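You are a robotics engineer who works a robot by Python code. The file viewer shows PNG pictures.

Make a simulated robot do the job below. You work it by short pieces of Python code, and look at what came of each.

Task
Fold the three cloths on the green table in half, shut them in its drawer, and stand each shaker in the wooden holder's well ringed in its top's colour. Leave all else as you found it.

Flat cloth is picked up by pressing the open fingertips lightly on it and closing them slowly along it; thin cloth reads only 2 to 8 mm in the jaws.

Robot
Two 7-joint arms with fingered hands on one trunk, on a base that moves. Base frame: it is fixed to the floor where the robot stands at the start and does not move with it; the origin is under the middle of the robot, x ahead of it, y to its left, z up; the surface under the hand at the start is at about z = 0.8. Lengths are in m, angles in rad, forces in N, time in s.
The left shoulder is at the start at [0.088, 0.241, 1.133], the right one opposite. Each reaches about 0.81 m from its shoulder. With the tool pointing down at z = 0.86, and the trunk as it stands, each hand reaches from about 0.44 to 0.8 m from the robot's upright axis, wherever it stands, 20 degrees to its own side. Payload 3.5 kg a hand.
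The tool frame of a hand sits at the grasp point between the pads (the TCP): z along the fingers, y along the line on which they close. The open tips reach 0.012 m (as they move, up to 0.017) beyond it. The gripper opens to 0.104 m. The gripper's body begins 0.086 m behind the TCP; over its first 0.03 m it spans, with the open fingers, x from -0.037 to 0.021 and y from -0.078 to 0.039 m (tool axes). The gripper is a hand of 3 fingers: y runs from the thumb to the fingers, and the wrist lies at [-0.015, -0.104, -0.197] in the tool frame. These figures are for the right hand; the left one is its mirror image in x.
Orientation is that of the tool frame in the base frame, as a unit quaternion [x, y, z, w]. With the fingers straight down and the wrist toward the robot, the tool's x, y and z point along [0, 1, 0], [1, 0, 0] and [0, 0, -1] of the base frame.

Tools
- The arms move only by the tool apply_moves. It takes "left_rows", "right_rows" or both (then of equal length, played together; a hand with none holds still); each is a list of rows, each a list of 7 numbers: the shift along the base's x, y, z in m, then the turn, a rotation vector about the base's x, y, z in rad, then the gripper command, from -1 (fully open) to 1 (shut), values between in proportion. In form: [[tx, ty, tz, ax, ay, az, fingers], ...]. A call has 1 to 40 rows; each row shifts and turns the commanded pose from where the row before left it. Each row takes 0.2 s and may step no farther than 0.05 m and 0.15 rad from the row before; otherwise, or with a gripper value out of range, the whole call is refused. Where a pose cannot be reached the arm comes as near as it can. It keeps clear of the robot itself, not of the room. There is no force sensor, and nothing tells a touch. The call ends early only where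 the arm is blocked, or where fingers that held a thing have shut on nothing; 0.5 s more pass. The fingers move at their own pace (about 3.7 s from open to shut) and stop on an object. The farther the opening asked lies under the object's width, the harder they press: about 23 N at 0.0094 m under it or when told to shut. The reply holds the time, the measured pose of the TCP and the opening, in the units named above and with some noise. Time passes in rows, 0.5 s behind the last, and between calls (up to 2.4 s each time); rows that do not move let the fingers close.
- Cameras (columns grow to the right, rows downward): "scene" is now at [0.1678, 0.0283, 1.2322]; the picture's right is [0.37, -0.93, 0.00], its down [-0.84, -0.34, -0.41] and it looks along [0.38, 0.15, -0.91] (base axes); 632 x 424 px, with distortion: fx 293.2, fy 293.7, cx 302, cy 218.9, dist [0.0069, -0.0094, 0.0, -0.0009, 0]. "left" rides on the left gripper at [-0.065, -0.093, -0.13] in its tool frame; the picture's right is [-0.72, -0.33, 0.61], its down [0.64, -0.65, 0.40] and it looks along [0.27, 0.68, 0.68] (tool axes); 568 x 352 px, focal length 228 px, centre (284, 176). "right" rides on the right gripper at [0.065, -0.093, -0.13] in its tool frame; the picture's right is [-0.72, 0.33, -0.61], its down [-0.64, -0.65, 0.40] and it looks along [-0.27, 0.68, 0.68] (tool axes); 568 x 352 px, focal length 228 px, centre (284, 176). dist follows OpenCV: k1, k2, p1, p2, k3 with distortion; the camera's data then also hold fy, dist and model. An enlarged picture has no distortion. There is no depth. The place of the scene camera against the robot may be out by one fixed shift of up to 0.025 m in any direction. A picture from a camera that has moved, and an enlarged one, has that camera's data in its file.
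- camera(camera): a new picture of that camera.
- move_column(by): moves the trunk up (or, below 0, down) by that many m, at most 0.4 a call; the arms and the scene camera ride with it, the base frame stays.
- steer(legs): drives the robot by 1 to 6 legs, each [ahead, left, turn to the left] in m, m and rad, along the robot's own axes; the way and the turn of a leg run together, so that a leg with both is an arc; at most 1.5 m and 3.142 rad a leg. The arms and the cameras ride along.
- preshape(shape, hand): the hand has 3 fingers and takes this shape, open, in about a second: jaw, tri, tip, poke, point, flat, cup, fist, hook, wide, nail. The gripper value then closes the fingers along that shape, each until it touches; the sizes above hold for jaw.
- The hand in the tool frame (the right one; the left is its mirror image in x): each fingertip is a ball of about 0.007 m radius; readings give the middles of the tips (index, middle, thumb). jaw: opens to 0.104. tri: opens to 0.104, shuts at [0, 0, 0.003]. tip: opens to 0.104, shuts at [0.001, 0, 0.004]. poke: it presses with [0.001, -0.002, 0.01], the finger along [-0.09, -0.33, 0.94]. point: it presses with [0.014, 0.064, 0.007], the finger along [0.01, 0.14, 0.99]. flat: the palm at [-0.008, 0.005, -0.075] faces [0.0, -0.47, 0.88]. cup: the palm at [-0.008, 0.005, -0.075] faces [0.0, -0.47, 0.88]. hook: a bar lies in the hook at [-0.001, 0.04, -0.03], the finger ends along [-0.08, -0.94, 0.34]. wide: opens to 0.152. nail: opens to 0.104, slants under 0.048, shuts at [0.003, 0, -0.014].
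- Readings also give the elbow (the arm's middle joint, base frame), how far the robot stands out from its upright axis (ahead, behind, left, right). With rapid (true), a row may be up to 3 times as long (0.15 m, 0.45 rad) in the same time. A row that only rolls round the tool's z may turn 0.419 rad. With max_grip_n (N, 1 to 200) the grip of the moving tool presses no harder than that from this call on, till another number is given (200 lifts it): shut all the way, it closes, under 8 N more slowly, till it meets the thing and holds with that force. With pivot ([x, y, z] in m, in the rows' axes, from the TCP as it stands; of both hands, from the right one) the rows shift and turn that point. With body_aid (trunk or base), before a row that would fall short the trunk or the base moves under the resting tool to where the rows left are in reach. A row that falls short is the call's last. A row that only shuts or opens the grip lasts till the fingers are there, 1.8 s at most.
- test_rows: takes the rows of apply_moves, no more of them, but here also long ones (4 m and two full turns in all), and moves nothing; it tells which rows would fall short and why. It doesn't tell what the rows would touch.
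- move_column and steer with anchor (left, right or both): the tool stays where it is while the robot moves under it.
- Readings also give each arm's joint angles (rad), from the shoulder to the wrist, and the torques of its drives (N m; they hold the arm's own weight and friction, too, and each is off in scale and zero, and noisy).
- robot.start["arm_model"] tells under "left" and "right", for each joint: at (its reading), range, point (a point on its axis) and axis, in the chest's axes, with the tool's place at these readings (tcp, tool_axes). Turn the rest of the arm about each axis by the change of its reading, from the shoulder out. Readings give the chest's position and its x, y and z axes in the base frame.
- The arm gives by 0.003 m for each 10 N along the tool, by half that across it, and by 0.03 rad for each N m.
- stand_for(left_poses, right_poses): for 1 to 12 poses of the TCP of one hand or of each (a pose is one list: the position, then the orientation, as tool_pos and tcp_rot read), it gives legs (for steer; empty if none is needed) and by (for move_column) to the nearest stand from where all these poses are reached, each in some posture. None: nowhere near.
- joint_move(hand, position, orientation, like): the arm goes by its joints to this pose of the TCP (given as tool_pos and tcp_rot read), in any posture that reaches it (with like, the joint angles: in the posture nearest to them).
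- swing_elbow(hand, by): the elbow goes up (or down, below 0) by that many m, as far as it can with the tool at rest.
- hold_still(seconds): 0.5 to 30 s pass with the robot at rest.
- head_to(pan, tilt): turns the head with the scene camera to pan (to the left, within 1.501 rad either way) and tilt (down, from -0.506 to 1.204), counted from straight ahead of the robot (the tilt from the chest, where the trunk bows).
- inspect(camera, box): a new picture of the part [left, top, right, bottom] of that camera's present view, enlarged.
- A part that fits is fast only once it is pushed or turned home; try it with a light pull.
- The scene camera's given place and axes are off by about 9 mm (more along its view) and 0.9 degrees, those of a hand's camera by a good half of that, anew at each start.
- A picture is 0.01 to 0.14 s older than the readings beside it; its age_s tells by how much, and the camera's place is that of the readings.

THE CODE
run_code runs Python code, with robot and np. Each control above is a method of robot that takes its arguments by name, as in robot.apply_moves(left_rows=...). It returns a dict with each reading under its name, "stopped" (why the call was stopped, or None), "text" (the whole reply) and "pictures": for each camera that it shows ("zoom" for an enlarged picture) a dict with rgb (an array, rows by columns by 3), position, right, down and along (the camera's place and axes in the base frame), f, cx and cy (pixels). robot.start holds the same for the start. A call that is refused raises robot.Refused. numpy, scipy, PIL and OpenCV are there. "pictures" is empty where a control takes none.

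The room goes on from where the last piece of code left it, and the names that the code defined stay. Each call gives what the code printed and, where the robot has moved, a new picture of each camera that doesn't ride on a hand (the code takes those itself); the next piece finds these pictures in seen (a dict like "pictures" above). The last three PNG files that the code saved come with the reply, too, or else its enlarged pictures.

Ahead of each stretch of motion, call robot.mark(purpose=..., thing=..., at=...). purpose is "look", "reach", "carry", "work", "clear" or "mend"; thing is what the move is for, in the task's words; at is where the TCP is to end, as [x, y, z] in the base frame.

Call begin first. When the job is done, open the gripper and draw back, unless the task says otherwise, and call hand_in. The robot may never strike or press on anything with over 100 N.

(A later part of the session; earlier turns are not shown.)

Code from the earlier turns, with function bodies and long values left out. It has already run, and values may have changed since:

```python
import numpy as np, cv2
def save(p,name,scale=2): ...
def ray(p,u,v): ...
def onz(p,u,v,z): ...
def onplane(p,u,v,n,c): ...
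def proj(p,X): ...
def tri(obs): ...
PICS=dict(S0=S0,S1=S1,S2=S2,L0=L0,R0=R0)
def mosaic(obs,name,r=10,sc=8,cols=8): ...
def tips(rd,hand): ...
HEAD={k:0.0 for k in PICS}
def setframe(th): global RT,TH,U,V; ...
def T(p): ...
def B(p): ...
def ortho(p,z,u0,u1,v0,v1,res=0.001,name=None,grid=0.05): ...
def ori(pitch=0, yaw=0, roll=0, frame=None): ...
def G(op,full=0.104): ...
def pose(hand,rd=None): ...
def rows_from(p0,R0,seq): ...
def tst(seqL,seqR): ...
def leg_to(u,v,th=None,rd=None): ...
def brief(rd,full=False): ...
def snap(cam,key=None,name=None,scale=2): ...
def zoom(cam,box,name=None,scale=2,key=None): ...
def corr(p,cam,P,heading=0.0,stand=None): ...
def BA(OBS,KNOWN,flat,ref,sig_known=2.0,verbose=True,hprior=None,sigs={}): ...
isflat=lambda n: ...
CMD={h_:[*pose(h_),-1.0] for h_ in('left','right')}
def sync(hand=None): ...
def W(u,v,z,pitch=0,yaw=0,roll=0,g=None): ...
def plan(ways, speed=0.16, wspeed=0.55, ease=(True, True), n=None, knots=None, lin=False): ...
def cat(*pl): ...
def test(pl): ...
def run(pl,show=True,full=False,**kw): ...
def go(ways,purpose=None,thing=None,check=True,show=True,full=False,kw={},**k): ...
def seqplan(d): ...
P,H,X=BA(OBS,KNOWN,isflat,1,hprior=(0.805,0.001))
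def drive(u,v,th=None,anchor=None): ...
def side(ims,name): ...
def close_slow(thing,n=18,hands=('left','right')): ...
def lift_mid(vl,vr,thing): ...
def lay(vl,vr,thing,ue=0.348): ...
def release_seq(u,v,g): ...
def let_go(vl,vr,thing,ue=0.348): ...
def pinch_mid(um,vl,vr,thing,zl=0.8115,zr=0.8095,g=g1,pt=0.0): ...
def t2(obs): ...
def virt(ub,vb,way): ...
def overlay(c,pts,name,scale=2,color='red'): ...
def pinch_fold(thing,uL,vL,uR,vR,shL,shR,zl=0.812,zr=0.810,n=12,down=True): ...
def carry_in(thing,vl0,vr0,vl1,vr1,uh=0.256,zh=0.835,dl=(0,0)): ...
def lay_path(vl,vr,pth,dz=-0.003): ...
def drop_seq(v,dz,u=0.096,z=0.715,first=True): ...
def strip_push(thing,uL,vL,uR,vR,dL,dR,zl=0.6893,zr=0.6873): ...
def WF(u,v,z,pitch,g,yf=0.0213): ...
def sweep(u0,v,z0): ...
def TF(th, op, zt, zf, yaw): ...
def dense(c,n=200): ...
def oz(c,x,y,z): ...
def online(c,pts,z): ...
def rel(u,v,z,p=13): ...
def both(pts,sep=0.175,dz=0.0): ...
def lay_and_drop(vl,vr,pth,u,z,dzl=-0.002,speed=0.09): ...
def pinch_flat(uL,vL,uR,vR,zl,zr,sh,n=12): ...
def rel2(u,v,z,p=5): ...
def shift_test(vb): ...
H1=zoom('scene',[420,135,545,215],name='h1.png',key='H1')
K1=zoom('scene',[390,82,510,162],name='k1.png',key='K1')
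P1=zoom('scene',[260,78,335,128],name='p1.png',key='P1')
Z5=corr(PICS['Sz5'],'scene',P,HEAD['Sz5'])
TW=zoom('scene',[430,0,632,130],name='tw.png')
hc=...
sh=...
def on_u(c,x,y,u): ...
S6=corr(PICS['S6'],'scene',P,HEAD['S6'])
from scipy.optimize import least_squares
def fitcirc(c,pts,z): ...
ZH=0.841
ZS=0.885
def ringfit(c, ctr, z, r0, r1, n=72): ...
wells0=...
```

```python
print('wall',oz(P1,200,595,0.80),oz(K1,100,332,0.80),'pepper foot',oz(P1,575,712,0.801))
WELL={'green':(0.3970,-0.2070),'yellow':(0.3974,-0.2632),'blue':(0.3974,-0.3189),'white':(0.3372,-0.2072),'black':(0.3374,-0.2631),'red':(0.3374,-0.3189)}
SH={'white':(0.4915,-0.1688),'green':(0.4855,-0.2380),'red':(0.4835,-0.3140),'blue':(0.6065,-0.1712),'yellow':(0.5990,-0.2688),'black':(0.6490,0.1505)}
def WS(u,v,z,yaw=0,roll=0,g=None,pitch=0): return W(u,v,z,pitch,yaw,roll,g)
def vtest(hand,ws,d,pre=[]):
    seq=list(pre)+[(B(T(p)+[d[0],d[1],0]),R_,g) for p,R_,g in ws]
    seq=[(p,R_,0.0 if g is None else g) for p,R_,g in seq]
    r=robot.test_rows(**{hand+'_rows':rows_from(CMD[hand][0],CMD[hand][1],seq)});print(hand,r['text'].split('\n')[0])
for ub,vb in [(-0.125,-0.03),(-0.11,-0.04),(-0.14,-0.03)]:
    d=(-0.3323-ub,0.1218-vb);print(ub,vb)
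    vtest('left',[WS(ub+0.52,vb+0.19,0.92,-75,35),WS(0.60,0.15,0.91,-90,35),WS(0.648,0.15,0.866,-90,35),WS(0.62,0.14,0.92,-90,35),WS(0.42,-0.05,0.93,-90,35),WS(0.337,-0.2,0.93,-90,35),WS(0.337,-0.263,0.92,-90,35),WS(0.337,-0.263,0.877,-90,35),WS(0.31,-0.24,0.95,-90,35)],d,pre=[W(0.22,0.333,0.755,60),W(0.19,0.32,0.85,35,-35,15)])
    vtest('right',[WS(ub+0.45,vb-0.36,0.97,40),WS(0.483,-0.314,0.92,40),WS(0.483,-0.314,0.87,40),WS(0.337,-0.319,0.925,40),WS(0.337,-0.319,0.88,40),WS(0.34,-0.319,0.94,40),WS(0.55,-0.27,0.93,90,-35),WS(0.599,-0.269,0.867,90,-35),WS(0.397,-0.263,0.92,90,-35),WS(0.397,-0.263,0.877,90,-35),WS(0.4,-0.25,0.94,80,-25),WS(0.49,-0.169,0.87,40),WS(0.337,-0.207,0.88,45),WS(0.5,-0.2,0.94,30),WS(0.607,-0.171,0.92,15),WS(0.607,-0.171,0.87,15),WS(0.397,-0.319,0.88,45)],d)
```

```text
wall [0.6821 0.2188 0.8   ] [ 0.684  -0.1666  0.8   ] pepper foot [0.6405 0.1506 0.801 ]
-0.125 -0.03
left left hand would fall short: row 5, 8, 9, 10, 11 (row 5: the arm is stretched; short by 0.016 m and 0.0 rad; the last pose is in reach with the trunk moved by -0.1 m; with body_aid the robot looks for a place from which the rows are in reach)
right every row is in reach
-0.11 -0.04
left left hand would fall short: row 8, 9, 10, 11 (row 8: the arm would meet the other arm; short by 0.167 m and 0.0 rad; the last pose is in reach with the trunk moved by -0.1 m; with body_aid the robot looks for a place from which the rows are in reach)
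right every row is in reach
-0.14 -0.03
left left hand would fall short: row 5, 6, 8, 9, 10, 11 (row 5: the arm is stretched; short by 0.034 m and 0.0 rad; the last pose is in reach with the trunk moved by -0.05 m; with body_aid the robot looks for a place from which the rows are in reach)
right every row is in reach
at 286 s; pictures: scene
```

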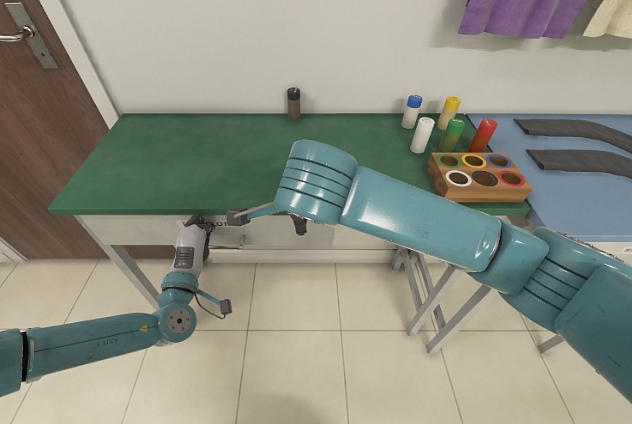

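```python
for nm,x,y,uc in [('white',283,746,0.4915),('blue',183,490,0.6065),('yellow',555,505,0.599)]: print(nm,on_u(K1,x,y,uc-0.0165),oz(K1,x,y,0.801))
def vtest2(L,Rr,d,preL=[],preR=[]):
    rows={}
    for h,ws,pre in (('left',L,preL),('right',Rr,preR)):
        seq=list(pre)+[(B(T(p)+[d[0],d[1],0]),R_,g) for p,R_,g in ws]
        rows[h]=rows_from(CMD[h][0],CMD[h][1],[(p,R_,0.0) for p,R_,g in seq])
    n=max(len(v) for v in rows.values())
    for h in rows: rows[h]=rows[h]+[[0,0,0,0,0,0,0]]*(n-len(rows[h]))
    r=robot.test_rows(left_rows=rows['left'],right_rows=rows['right']);print(r['text'].split('\nleft fingertips')[0])
for ub,vb,t in [(-0.115,-0.04,45),(-0.10,-0.05,38),(-0.115,-0.06,45)]:
    d=(-0.3323-ub,0.1218-vb);print(ub,vb,t)
    vtest2([WS(ub+0.55,vb+0.19,0.90,-80,t),WS(0.60,0.15,0.90,-90,t),WS(0.657,0.15,0.864,-90,t),WS(0.62,0.14,0.92,-90,t),WS(0.42,-0.05,0.93,-90,t),WS(0.337,-0.2,0.93,-90,t),WS(0.337,-0.263,0.92,-90,t),WS(0.337,-0.263,0.877,-90,t),WS(0.31,-0.24,0.95,-90,t)],
      [WS(ub+0.42,vb-0.42,0.95,30)],d,preL=[W(0.22,0.333,0.755,60),W(0.19,0.32,0.85,35,-35,15)],preR=[W(0.18,0.0,0.9,5,10),W(0.13,-0.15,0.93,0,20)])
```

```text
white [ 0.475  -0.1641  0.8066] [ 0.4828 -0.1677  0.801 ]
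blue [ 0.59   -0.1669  0.806 ] [ 0.5983 -0.1702  0.801 ]
yellow [ 0.5825 -0.2632  0.8064] [ 0.5913 -0.2679  0.801 ]
-0.115 -0.04 45
every row is in reach
-0.1 -0.05 38
every row is in reach
-0.115 -0.06 45
every row is in reach
at 286 s; pictures: scene
```

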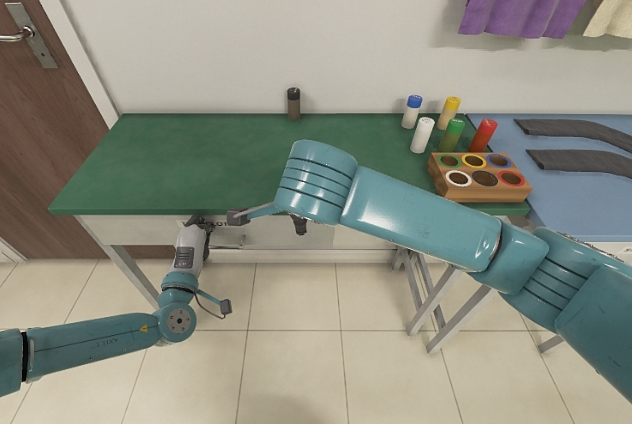

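```python
g62=G(0.062);g54=G(0.054)
ub,vb=-0.3323,0.1218
w=dict(left=[W(0.255,0.333,0.750,61,g=1),W(0.222,0.332,0.80,52,-12,12,g=G(0.015)),W(0.225,0.327,0.865,28,-48,30,g=G(0.04)),WS(ub+0.58,vb+0.20,0.90,-88,40,g62)],
       right=[W(0.188,0.095,0.878,5,2,g=G(0.03)),W(0.17,-0.02,0.90,4,10,g=G(0.038)),W(0.14,-0.17,0.93,2,22,g=G(0.048)),WS(ub+0.45,vb-0.42,0.95,30,0,g54)])
pl=plan(w,speed=0.18,wspeed=0.65)
if test(pl):
    robot.mark(purpose='clear',thing='drawer',at=w['left'][-1][0].tolist());run(pl)
    D1=zoom('scene',[40,180,360,300],name='z.png')
    robot.mark(purpose='reach',thing='black shaker',at=B([0.655,0.15,0.864]).tolist())
    drive(-0.11,-0.05)
    S=snap('scene',name='s.png',key='S9');a=snap('left',name='l.png',key='L9')
```

```text
TEST 16 rows: every row is in reach
t 289.8 stopped None base uv [-0.3323  0.1218] hd-TH 0.0070 chest [-0.2655  0.1219  1.1359] out [0.6, 0.24, 0.52, 0.6]
  left [0.2475 0.3235 0.9001] yaw,roll,pitch [-88.3  39.9  -0.2] open 0.0622 elbow [-0.0456  0.5678  1.226 ] q [2.304, 0.794, -2.574, 1.885, 0.002, 0.014, 0.843] tq [16.37, -3.32, 7.79, -1.89, 0.03, -0.05, 0.07]
  right [ 0.1175 -0.2976  0.9501] yaw,roll,pitch [29.9  0.2  0. ] open 0.0524 elbow [-0.2393 -0.4204  1.158 ] q [0.955, 1.691, -0.78, 1.958, 1.813, -0.897, -0.276] tq [4.03, 5.69, 6.14, -0.42, 0.16, 0.53, 0.15]
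t 292.0 stopped None base uv [-0.1168 -0.0512] hd-TH -0.0130 chest [-0.051  -0.0514  1.1359] out [0.6, 0.24, 0.52, 0.6]
  left [0.4653 0.141  0.8997] yaw,roll,pitch [-89.   39.8   0.1] open 0.0622 elbow [0.1766 0.3912 1.226 ] q [2.302, 0.794, -2.573, 1.885, 0.002, 0.012, 0.845] tq [16.05, -2.5, 7.77, -1.46, 0.04, -0.1, 0.07]
  right [ 0.3245 -0.4764  0.9496] yaw,roll,pitch [28.9  0.  -0. ] open 0.0524 elbow [-0.0344 -0.5939  1.158 ] q [0.953, 1.691, -0.78, 1.963, 1.806, -0.895, -0.267] tq [4.14, 5.77, 6.19, -0.33, 0.36, 0.6, 0.03]
at 292 s; pictures: scene, z.png, s.png, l.png
```

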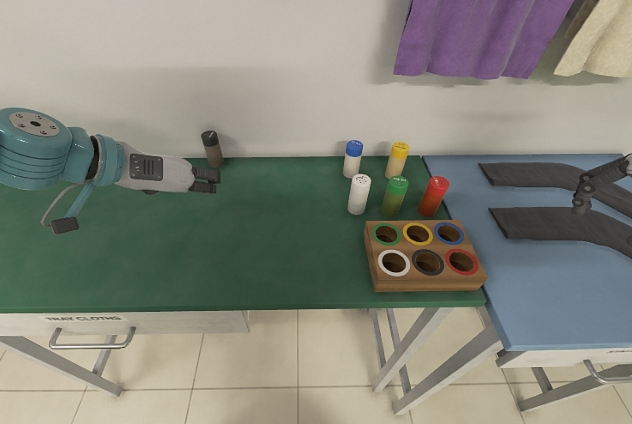

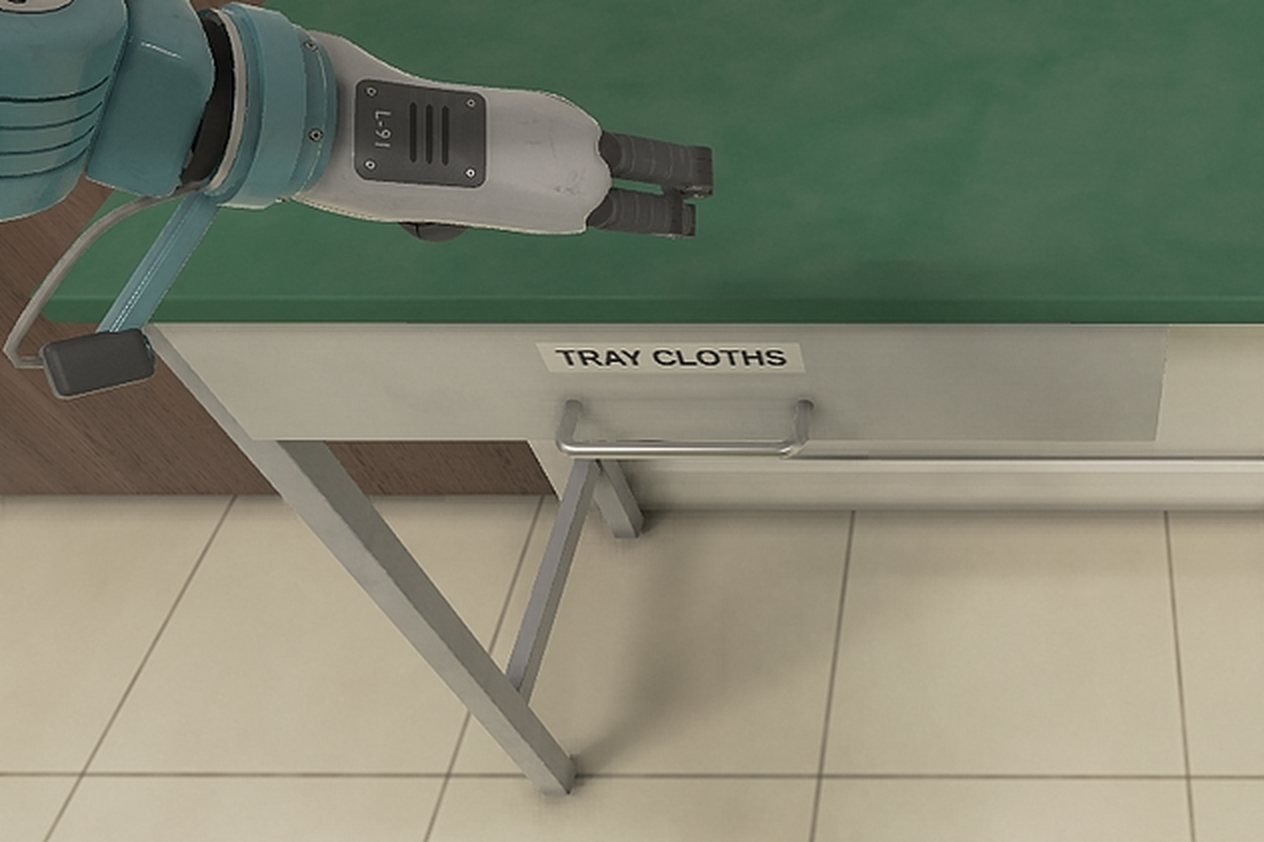

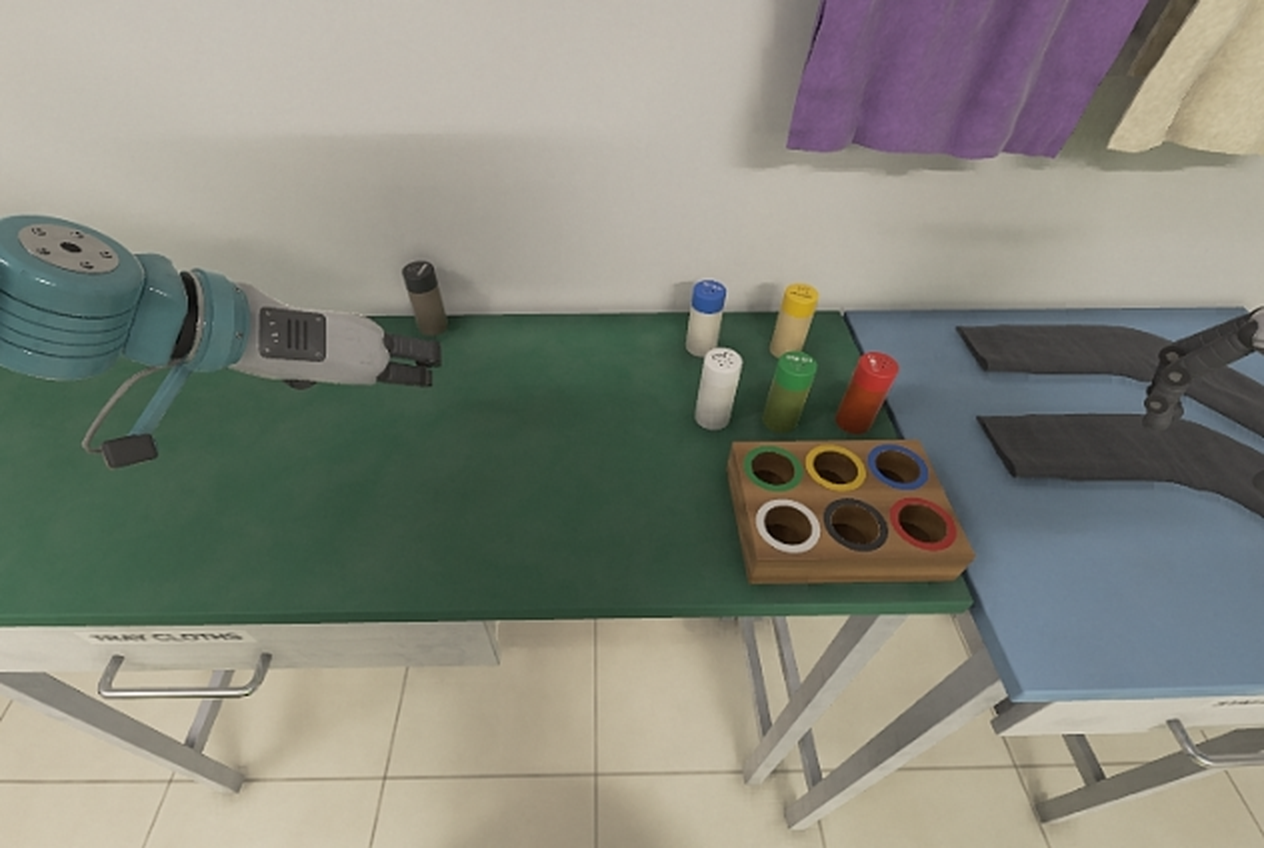

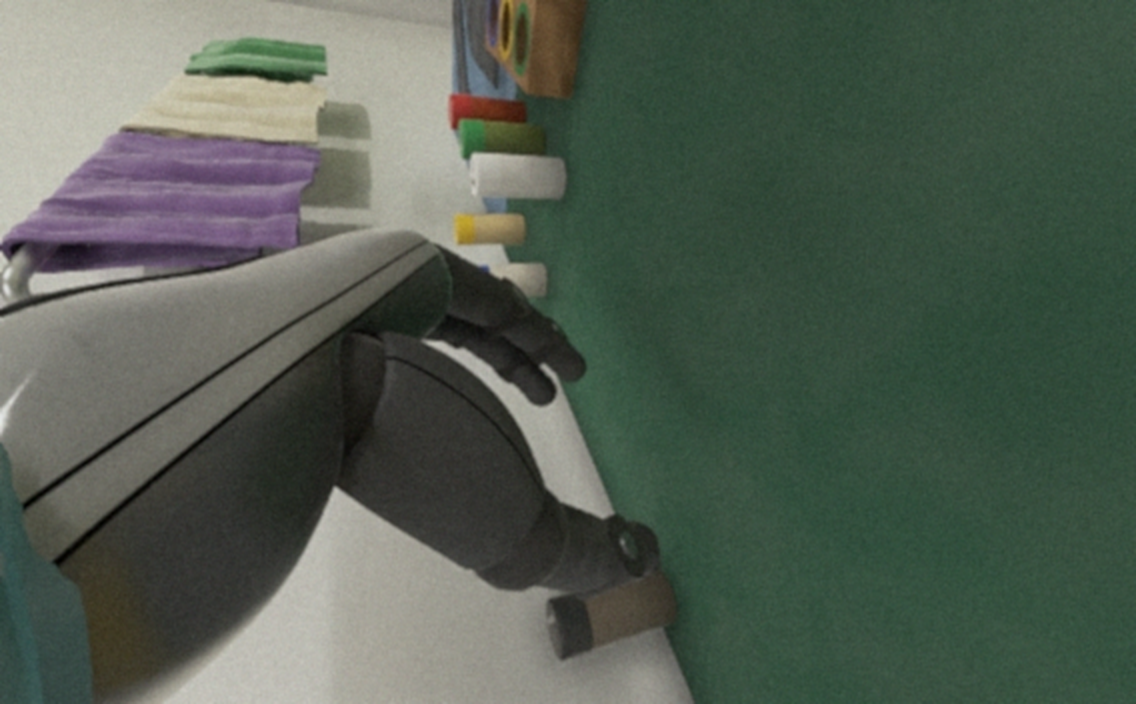

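```python
from scipy.ndimage import map_coordinates, gaussian_filter
RS=0.0175;HS=0.080
def cyl_pts(c,p,R=RS,Hh=HS,parts=('side','bot','top'),hr=(0.006,0.074),spec=None):
    # p: bottom u,v,z, lean u, lean v ; returns table-frame points, neighbours (for tangent)
    b=np.array(p[:3]);ax=np.array([p[3],p[4],1.]);ax/=np.linalg.norm(ax)
    e=T(c['position'])-b;e1=e-ax*(e@ax);D=np.linalg.norm(e1);e1/=D;e2=np.cross(ax,e1);th=np.arccos(R/D)
    X=[];Y=[]
    f=lambda a_,h,r:b+ax*h+r*(np.cos(a_)*e1+np.sin(a_)*e2)
    if 'side' in parts:
        for s in(1,-1):
            for h in np.linspace(*hr,16): X.append(f(s*th,h,R));Y.append(f(s*th,h+0.001,R))
    if 'bot' in parts:
        for a_ in np.linspace(-1.2,1.2,17): X.append(f(a_,0.0005,R-0.0005));Y.append(f(a_+0.03,0.0005,R-0.0005))
    if 'top' in parts:
        for a_ in np.pi+np.linspace(-1.3,1.3,17): X.append(f(a_,Hh-0.0005,R-0.0005));Y.append(f(a_+0.03,Hh-0.0005,R-0.0005))
    return np.array(X),np.array(Y)
def smooth(c):
    if '_sm' not in c: c['_sm']=[gaussian_filter(np.sqrt(c['rgb'][...,k].astype(float)+8),0.9) for k in range(3)]
    return c['_sm']
def find_edges(c,X,Y,w_m):
    sm=smooth(c);x=proj(c,B(X));y=proj(c,B(Y));t=y-x;t/=np.linalg.norm(t,axis=1)[:,None];n=np.c_[t[:,1],-t[:,0]]
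    dist=(B(X)-c['position'])@c['along'];mpp=dist/c['f'];w=max(2.5,w_m/mpp.mean());s=np.arange(-w,w+0.01,0.25)
    Q=x[:,None,:]+s[None,:,None]*n[:,None,:];H_,W_=sm[0].shape
    ok=(Q[...,0].min(1)>1)&(Q[...,1].min(1)>1)&(Q[...,0].max(1)<W_-2)&(Q[...,1].max(1)<H_-2)
    v=np.stack([map_coordinates(k,[Q[...,1],Q[...,0]],order=1) for k in sm],-1)
    g=np.linalg.norm(v[:,6:]-v[:,:-6],axis=2);k=g.argmax(1);gm=g.max(1)
    ok&=(k>0)&(k<g.shape[1]-1)&(gm>0.25)
    return x+s[k+3][:,None]*n,n,mpp,ok
def cylfit(cams,p0,free=(0,1),R=RS,Hh=HS,fitR=False,fitH=False,ws=(0.005,0.003,0.0015,0.001),name=None,prior=None,**kw):
    p=np.array(p0,float);free=list(free)
    cams=[(c,{}) if isinstance(c,dict) else c for c in cams]
    for w_m in ws:
        obs=[find_edges(c,*cyl_pts(c,p,R,Hh,**{**kw,**k2}),w_m) for c,k2 in cams]
        def res(x):
            q=p.copy();q[free]=x[:len(free)];R_=x[len(free)] if fitR else R;H_=x[-1] if fitH else Hh;o=[]
            for (c,k2),(E,n,mpp,ok) in zip(cams,obs):
                X,_=cyl_pts(c,q,R_,H_,**{**kw,**k2});o.append((((proj(c,B(X))-E)*n).sum(1)*mpp)[ok])
            if prior: o.append(np.array([(q[i]-m)*wt for i,m,wt in prior]))
            return np.concatenate(o)
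        r=least_squares(res,list(p[free])+([R] if fitR else [])+([Hh] if fitH else []),loss='cauchy',f_scale=max(0.0003,w_m/4),x_scale=0.001)
        p[free]=r.x[:len(free)]
        if fitR:R=r.x[len(free)]
        if fitH:Hh=r.x[-1]
    if name:
        for i,(c,k2) in enumerate(cams): overlay(c,B(cyl_pts(c,p,R,Hh,**{**kw,**k2})[0]),f'{name}{i}.png')
    return p.round(4),round(R,4),round(Hh,4),round(float(np.median(abs(r.fun))),5),len(r.fun)
def zoom_at(cam,pts,pad=12,name=None,key=None,base=None):
    c=base or snap(cam);px=proj(c,B(np.array(pts)));H_,W_=c['rgb'].shape[:2]
    lo=px.min(0)-pad;hi=px.max(0)+pad;m=(lo+hi)/2;s=np.maximum(hi-lo,[W_/6,H_/6]);k=max(s[0]/W_,s[1]/H_);s=np.array([W_,H_])*min(k,1)
    lo=np.clip(m-s/2,0,np.array([W_,H_])-s)
    return zoom(cam,[*lo,*(lo+s)],name=name,key=key)
def box(u,v,z0,z1,r=0.02): return [(u+i*r,v+j*r,z) for i in(-1,1) for j in(-1,1) for z in(z0,z1)]
K2=zoom_at('scene',box(0.48,-0.32,0.8,0.885)+box(0.61,-0.17,0.8,0.885),pad=4,key='K2',name='k2.png')
H2=zoom_at('scene',box(0.337,-0.207,0.8,0.84,0.03)+box(0.397,-0.319,0.8,0.84,0.03)+box(0.337,-0.319,0.8,0.84,0.03),pad=4,key='H2')
P2=zoom_at('scene',box(0.655,0.15,0.8,0.885),key='P2')
KL=zoom('left',[195,35,315,155],name='kl.png',key='KL');PL=zoom_at('left',box(0.655,0.15,0.8,0.885),key='PL')
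print(cylfit([P1,P2,PL],[0.655,0.1505,0.802,0,0],free=(0,1,2),fitR=True,fitH=True,name='f'))
for k in ('white','green','red','blue','yellow'):
    print(k,cylfit([K1,K2,Z5],[*SH[k],0.805,0,0],free=(0,1,2),fitR=True,fitH=True), cylfit([K2,KL],[*SH[k],0.804,0,0],free=(0,1,2))[0])
for k,c0 in WELL.items(): print(k,ringfit(H2,c0,ZH,0.0235,0.029))
```

```text
(array([0.6568, 0.151 , 0.8012, 0.    , 0.    ]), np.float64(0.0177), np.float64(0.0811), 0.00011, 136)
white (array([ 0.4942, -0.1708,  0.8037,  0.    ,  0.    ]), np.float64(0.0179), np.float64(0.0801), 0.0001, 173) [ 0.4939 -0.1704  0.8042  0.      0.    ]
green (array([ 0.4924, -0.2421,  0.8001,  0.    ,  0.    ]), np.float64(0.0181), np.float64(0.0761), 0.00023, 151) [ 0.4847 -0.2388  0.8049  0.      0.    ]
red (array([ 0.4867, -0.3165,  0.8032,  0.    ,  0.    ]), np.float64(0.0179), np.float64(0.0804), 0.0002, 176) [ 0.4841 -0.315   0.8058  0.      0.    ]
blue (array([ 0.6099, -0.1731,  0.8034,  0.    ,  0.    ]), np.float64(0.0179), np.float64(0.0801), 0.00021, 167) [ 0.6072 -0.1727  0.8053  0.      0.    ]
yellow (array([ 0.6011, -0.2708,  0.8043,  0.    ,  0.    ]), np.float64(0.0179), np.float64(0.0799), 0.00015, 158) [ 0.6    -0.2704  0.8051  0.      0.    ]
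green (array([ 0.3965, -0.2072,  0.026 ]), np.float64(0.0001))
yellow (array([ 0.3969, -0.2631,  0.0259]), np.float64(4e-05))
blue (array([ 0.397 , -0.3189,  0.026 ]), np.float64(9e-05))
white (array([ 0.3368, -0.2073,  0.0259]), np.float64(2e-05))
black (array([ 0.3369, -0.2631,  0.0259]), np.float64(4e-05))
red (array([ 0.337 , -0.3189,  0.026 ]), np.float64(0.0001))
at 292 s; pictures: f0.png, f1.png, f2.png
```

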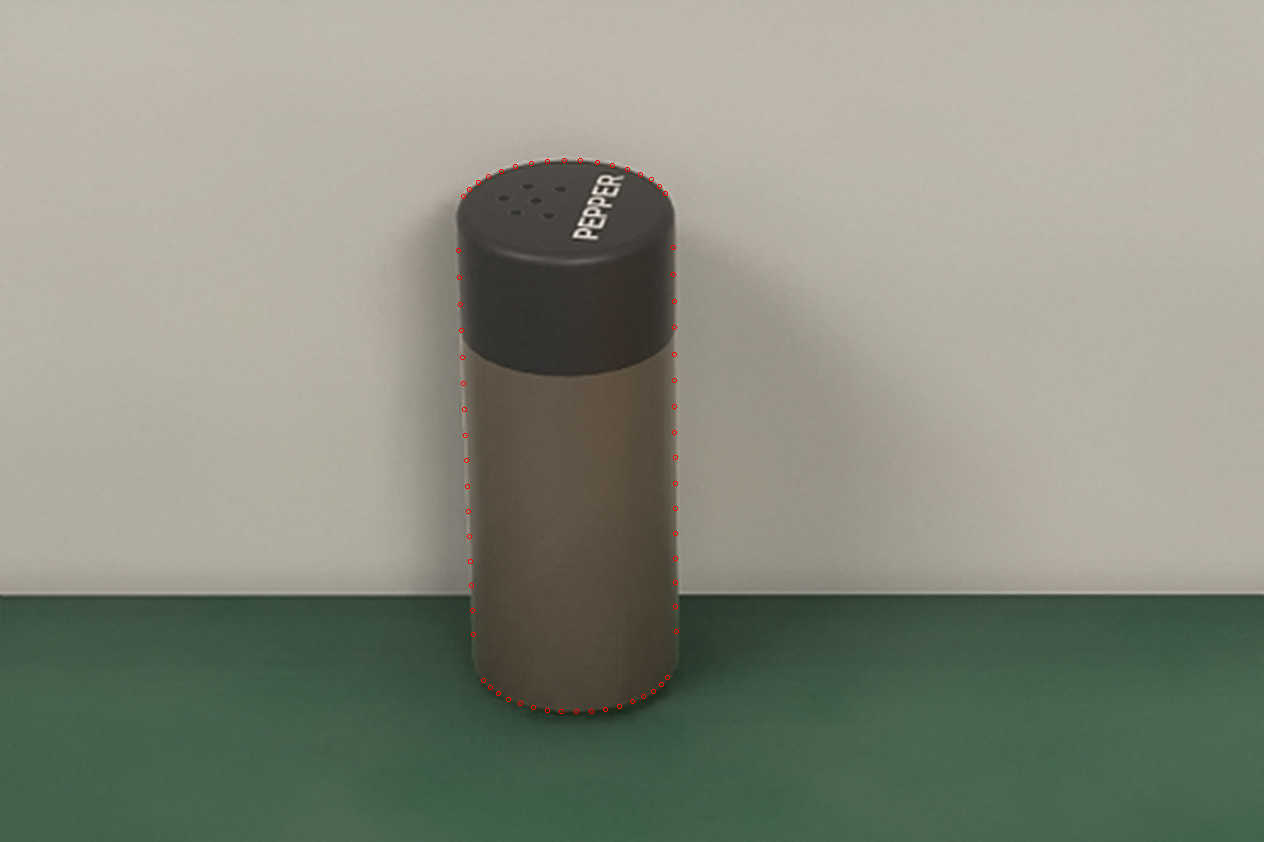

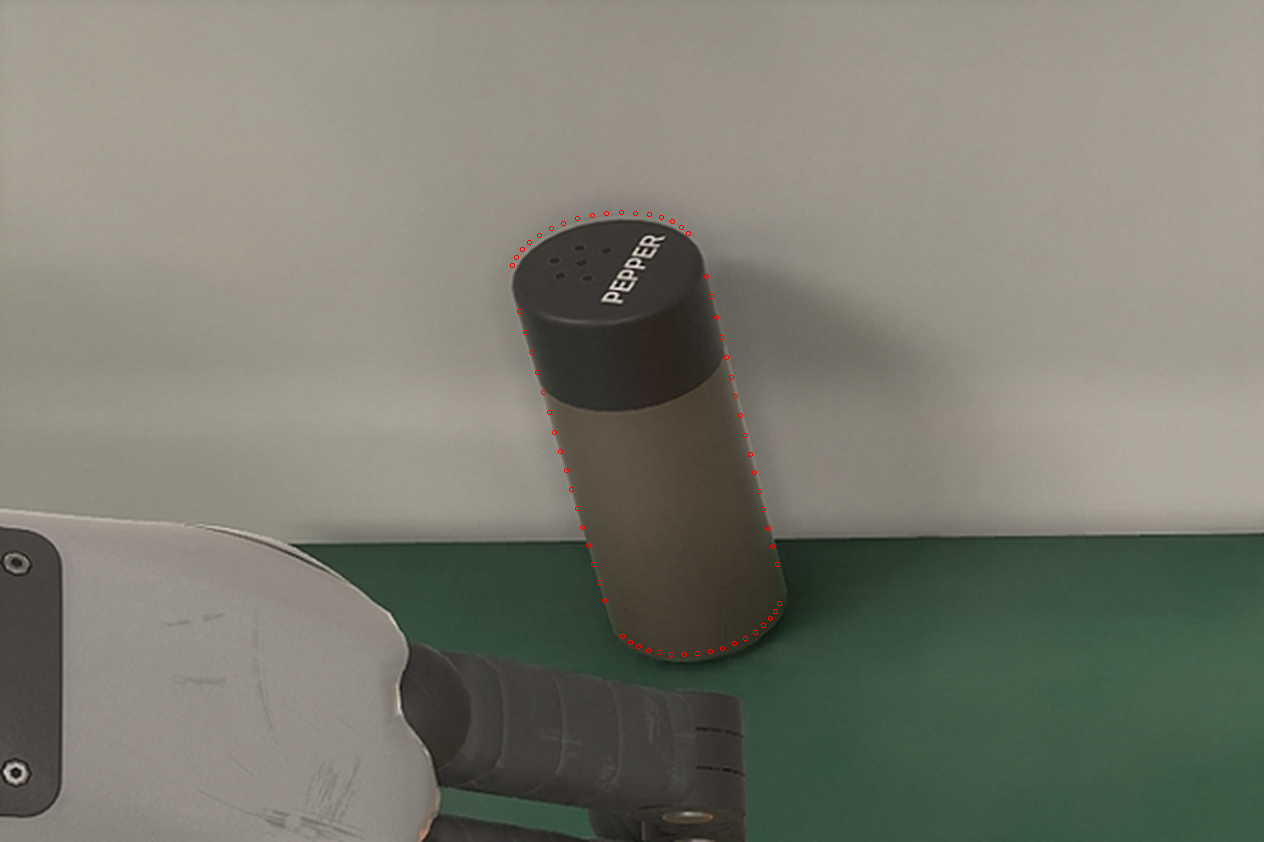

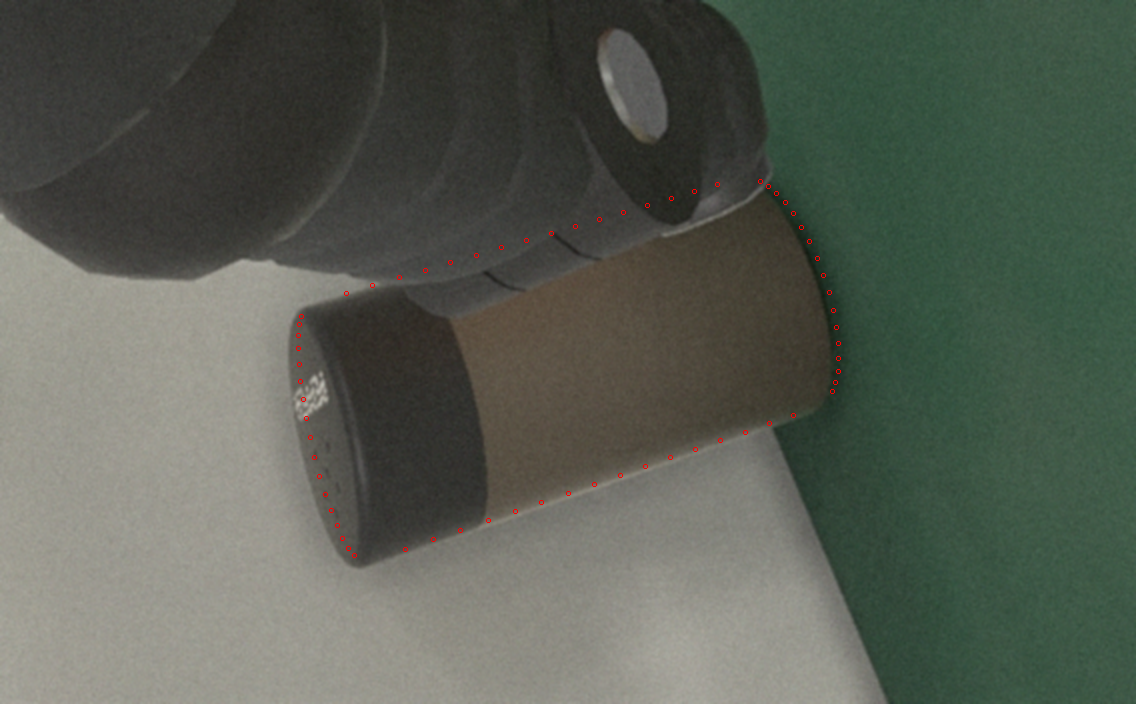

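```python
RS=0.018
g56=G(0.056)
go(dict(left=[WS(0.56,0.149,0.900,-90,40,g56),WS(0.616,0.152,0.886,-90,40,g56)]),speed=0.14,full=True)
a=snap('left',name='l.png');PL2=zoom_at('left',box(0.655,0.15,0.8,0.885),base=a,key='PL2');P3=zoom_at('scene',box(0.655,0.15,0.8,0.885),key='P3',name='p3.png')
print(cylfit([PL2],[0.654,0.151,0.803,0,0],free=(0,1,2),R=0.018,name='f'))
print(cylfit([PL2,PL],[0.654,0.151,0.803,0,0],free=(0,1,2),R=0.018))
print(cylfit([PL2,P2,P1],[0.654,0.151,0.803,0,0],free=(0,1,2),R=0.018))
```

```text
TEST 8 rows: every row is in reach
t 294.2 stopped None base uv [-0.1165 -0.0516] hd-TH -0.0130 chest [-0.051  -0.0515  1.1366] out [0.76, 0.24, 0.44, 0.6]
  left [0.6162 0.1516 0.8863] yaw,roll,pitch [-90.1  40.2  -0. ] open 0.0568 elbow [0.2469 0.3131 1.151 ] q [1.897, 0.508, -2.272, 0.969, -0.084, 0.513, 0.909] tq [20.99, 0.06, 7.15, -3.03, 0.31, -0.28, 0.03]
     tips [[-0.0061, 0.0355, 0.0034], [0.0111, 0.0353, 0.0046], [0.0005, -0.0358, 0.0034]] [0.6137 0.1161 0.8798 0.6277 0.1163 0.8899 0.6188 0.1874 0.884 ]
  right [ 0.3247 -0.4767  0.9504] yaw,roll,pitch [28.9  0.  -0. ] open 0.0524 elbow [-0.0344 -0.5939  1.158 ] q [0.953, 1.691, -0.78, 1.963, 1.805, -0.894, -0.267] tq [3.78, 5.09, 5.79, -0.75, 0.16, 0.73, 0.06]
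     tips [[0.006, 0.0326, 0.0041], [-0.0111, 0.0333, 0.0037], [-0.0011, -0.034, 0.0035]] [ 0.3503 -0.4556  0.9463  0.3592 -0.4703  0.9467  0.2955 -0.4941  0.9469]
(array([0.6582, 0.1495, 0.8027, 0.    , 0.    ]), 0.018, 0.08, 0.00022, 49)
(array([0.6565, 0.1508, 0.8042, 0.    , 0.    ]), 0.018, 0.08, 0.00018, 84)
(array([0.6563, 0.1507, 0.8021, 0.    , 0.    ]), 0.018, 0.08, 0.00029, 142)
at 294 s; pictures: scene, l.png, p3.png, f0.png
```

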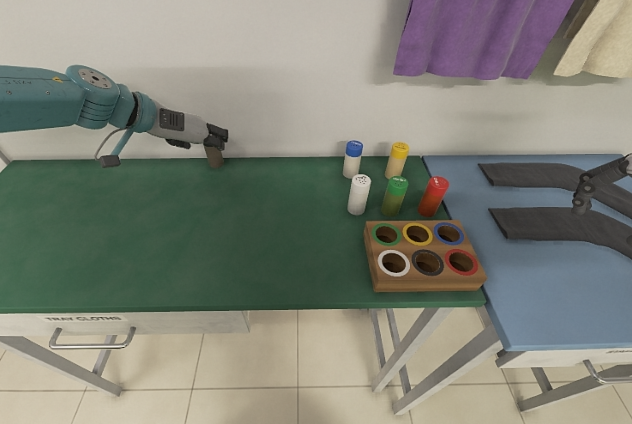

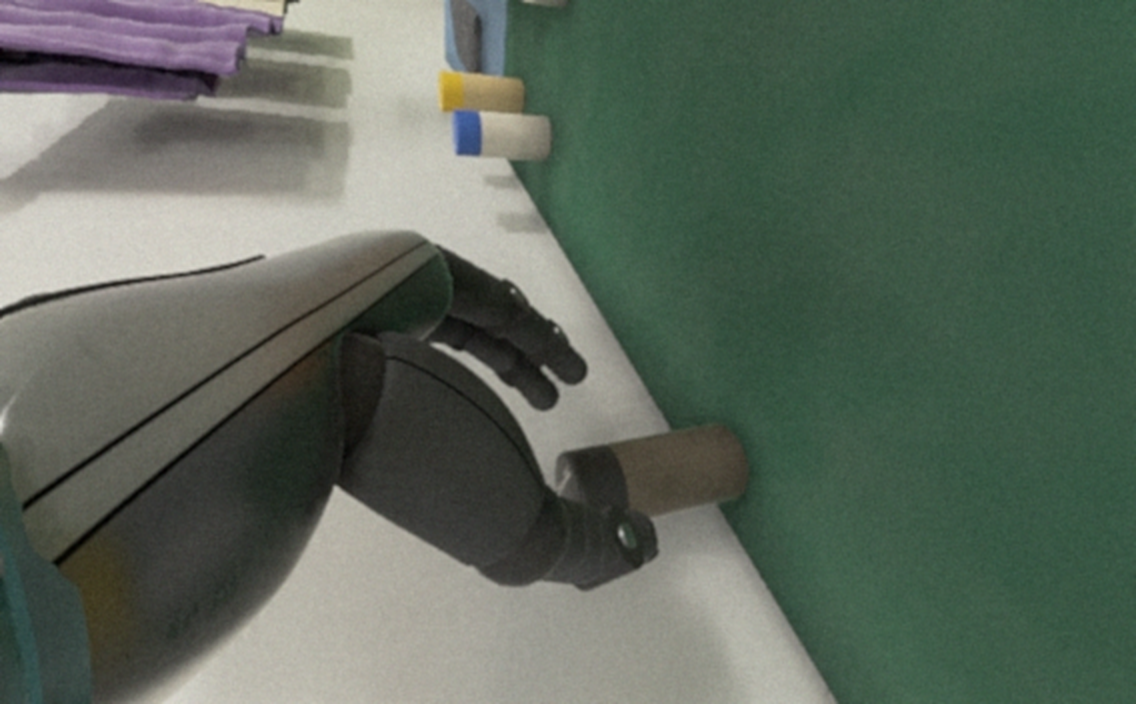

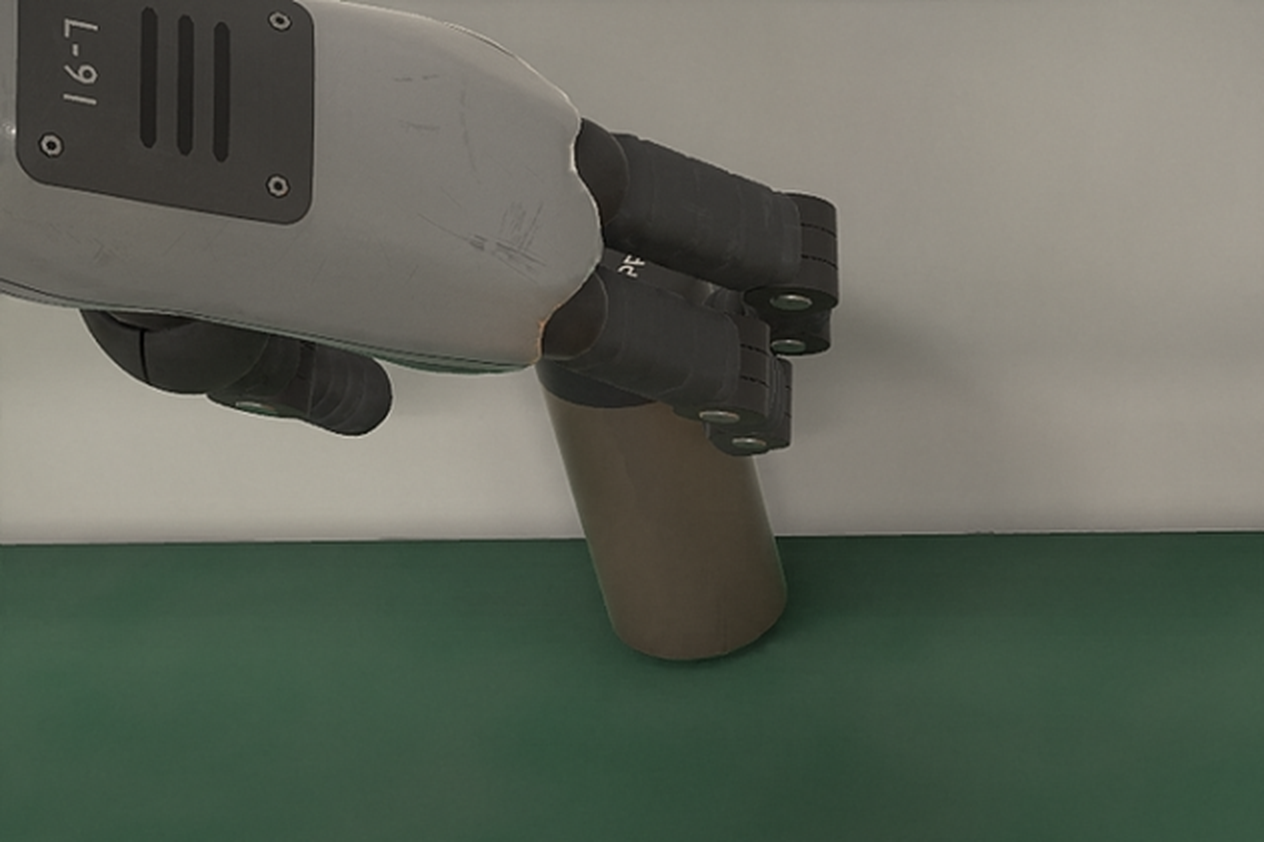

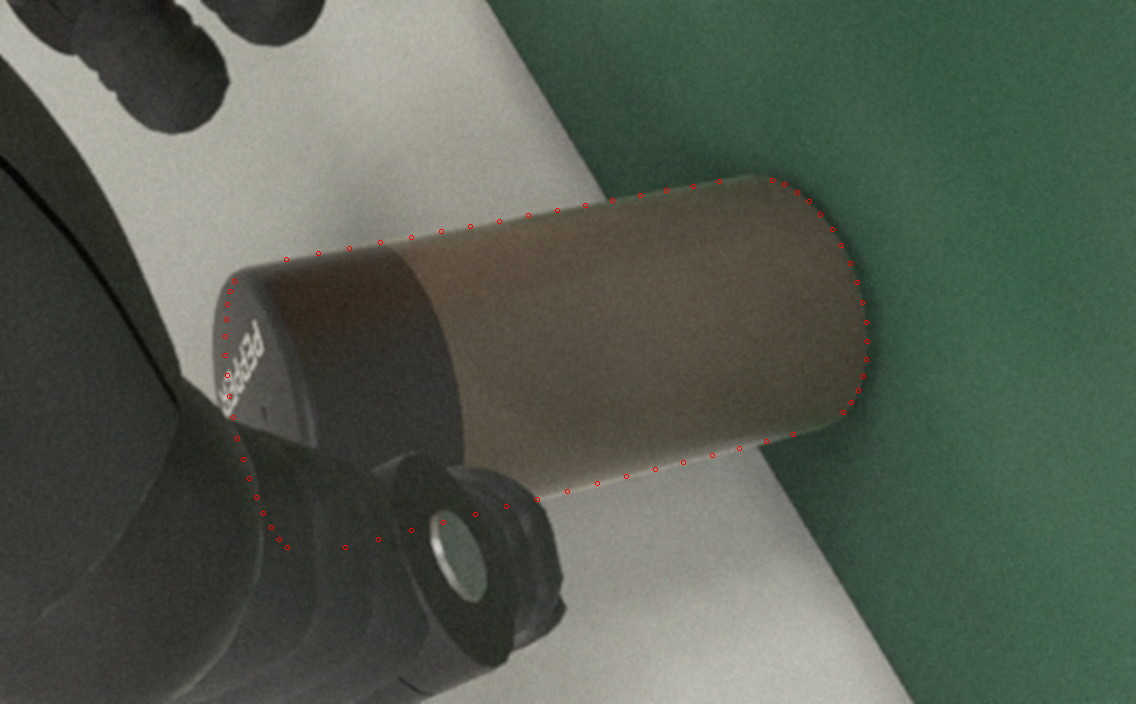

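```python
g48=G(0.048)
def grasp(hand,u,v,z,yaw,roll,thing,n=5,force=15,pre=[]):
    pl=plan({hand:pre+[WS(u,v,z,yaw,roll,G(0.050))]},speed=0.07)
    seq=pl[hand][1]+[WS(u,v,z,yaw,roll,1),WS(u,v,z,yaw,roll,1)]
    pl=seqplan({hand:seq})
    if test(pl):
        robot.mark(purpose='reach',thing=thing,at=B([u,v,z]).tolist());return run(pl,full=True,max_grip_n=force)
grasp('left',0.6525,0.1517,0.865,-90,40,'black shaker')
a=snap('left');PL3=zoom_at('left',box(0.655,0.15,0.8,0.885),base=a,key='PL3');P3=zoom_at('scene',box(0.655,0.15,0.8,0.885),key='P3',name='p3.png')
print(cylfit([PL3,P3],[0.656,0.151,0.803,0,0],free=(0,1,3,4),R=0.018,parts=('side','bot'),hr=(0.005,0.05),name='f'))
```

```text
TEST 8 rows: every row is in reach
t 297.4 stopped None base uv [-0.1165 -0.0516] hd-TH -0.0130 chest [-0.0512 -0.0514  1.1366] out [0.79, 0.24, 0.39, 0.6]
  left [0.652  0.1518 0.8654] yaw,roll,pitch [-90.   40.3  -0. ] open 0.0266 elbow [0.2656 0.2528 1.097 ] q [1.696, 0.3, -2.196, 0.436, -0.052, 0.766, 0.855] tq [23.52, -0.02, 4.36, -2.94, 0.51, -0.14, 0.03]
     tips [[-0.0062, 0.0202, 0.0044], [0.0112, 0.0196, 0.0046], [0.0005, -0.0237, 0.0023]] [0.6501 0.1316 0.858  0.6635 0.1322 0.8691 0.6538 0.1755 0.864 ]
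  right [ 0.3246 -0.4766  0.95  ] yaw,roll,pitch [28.9  0.  -0. ] open 0.0524 elbow [-0.0344 -0.5939  1.158 ] q [0.953, 1.689, -0.78, 1.963, 1.805, -0.894, -0.267] tq [4.29, 5.6, 6.03, -0.57, 0.28, 0.64, 0.06]
     tips [[0.006, 0.0326, 0.0041], [-0.0111, 0.0333, 0.0037], [-0.0011, -0.034, 0.0035]] [ 0.3502 -0.4556  0.9459  0.3591 -0.4702  0.9463  0.2954 -0.494   0.9465]
(array([ 0.6587,  0.1545,  0.803 ,  0.034 , -0.0227]), 0.018, 0.08, 0.0001, 51)
at 297 s; pictures: scene, p3.png, f0.png, f1.png
```

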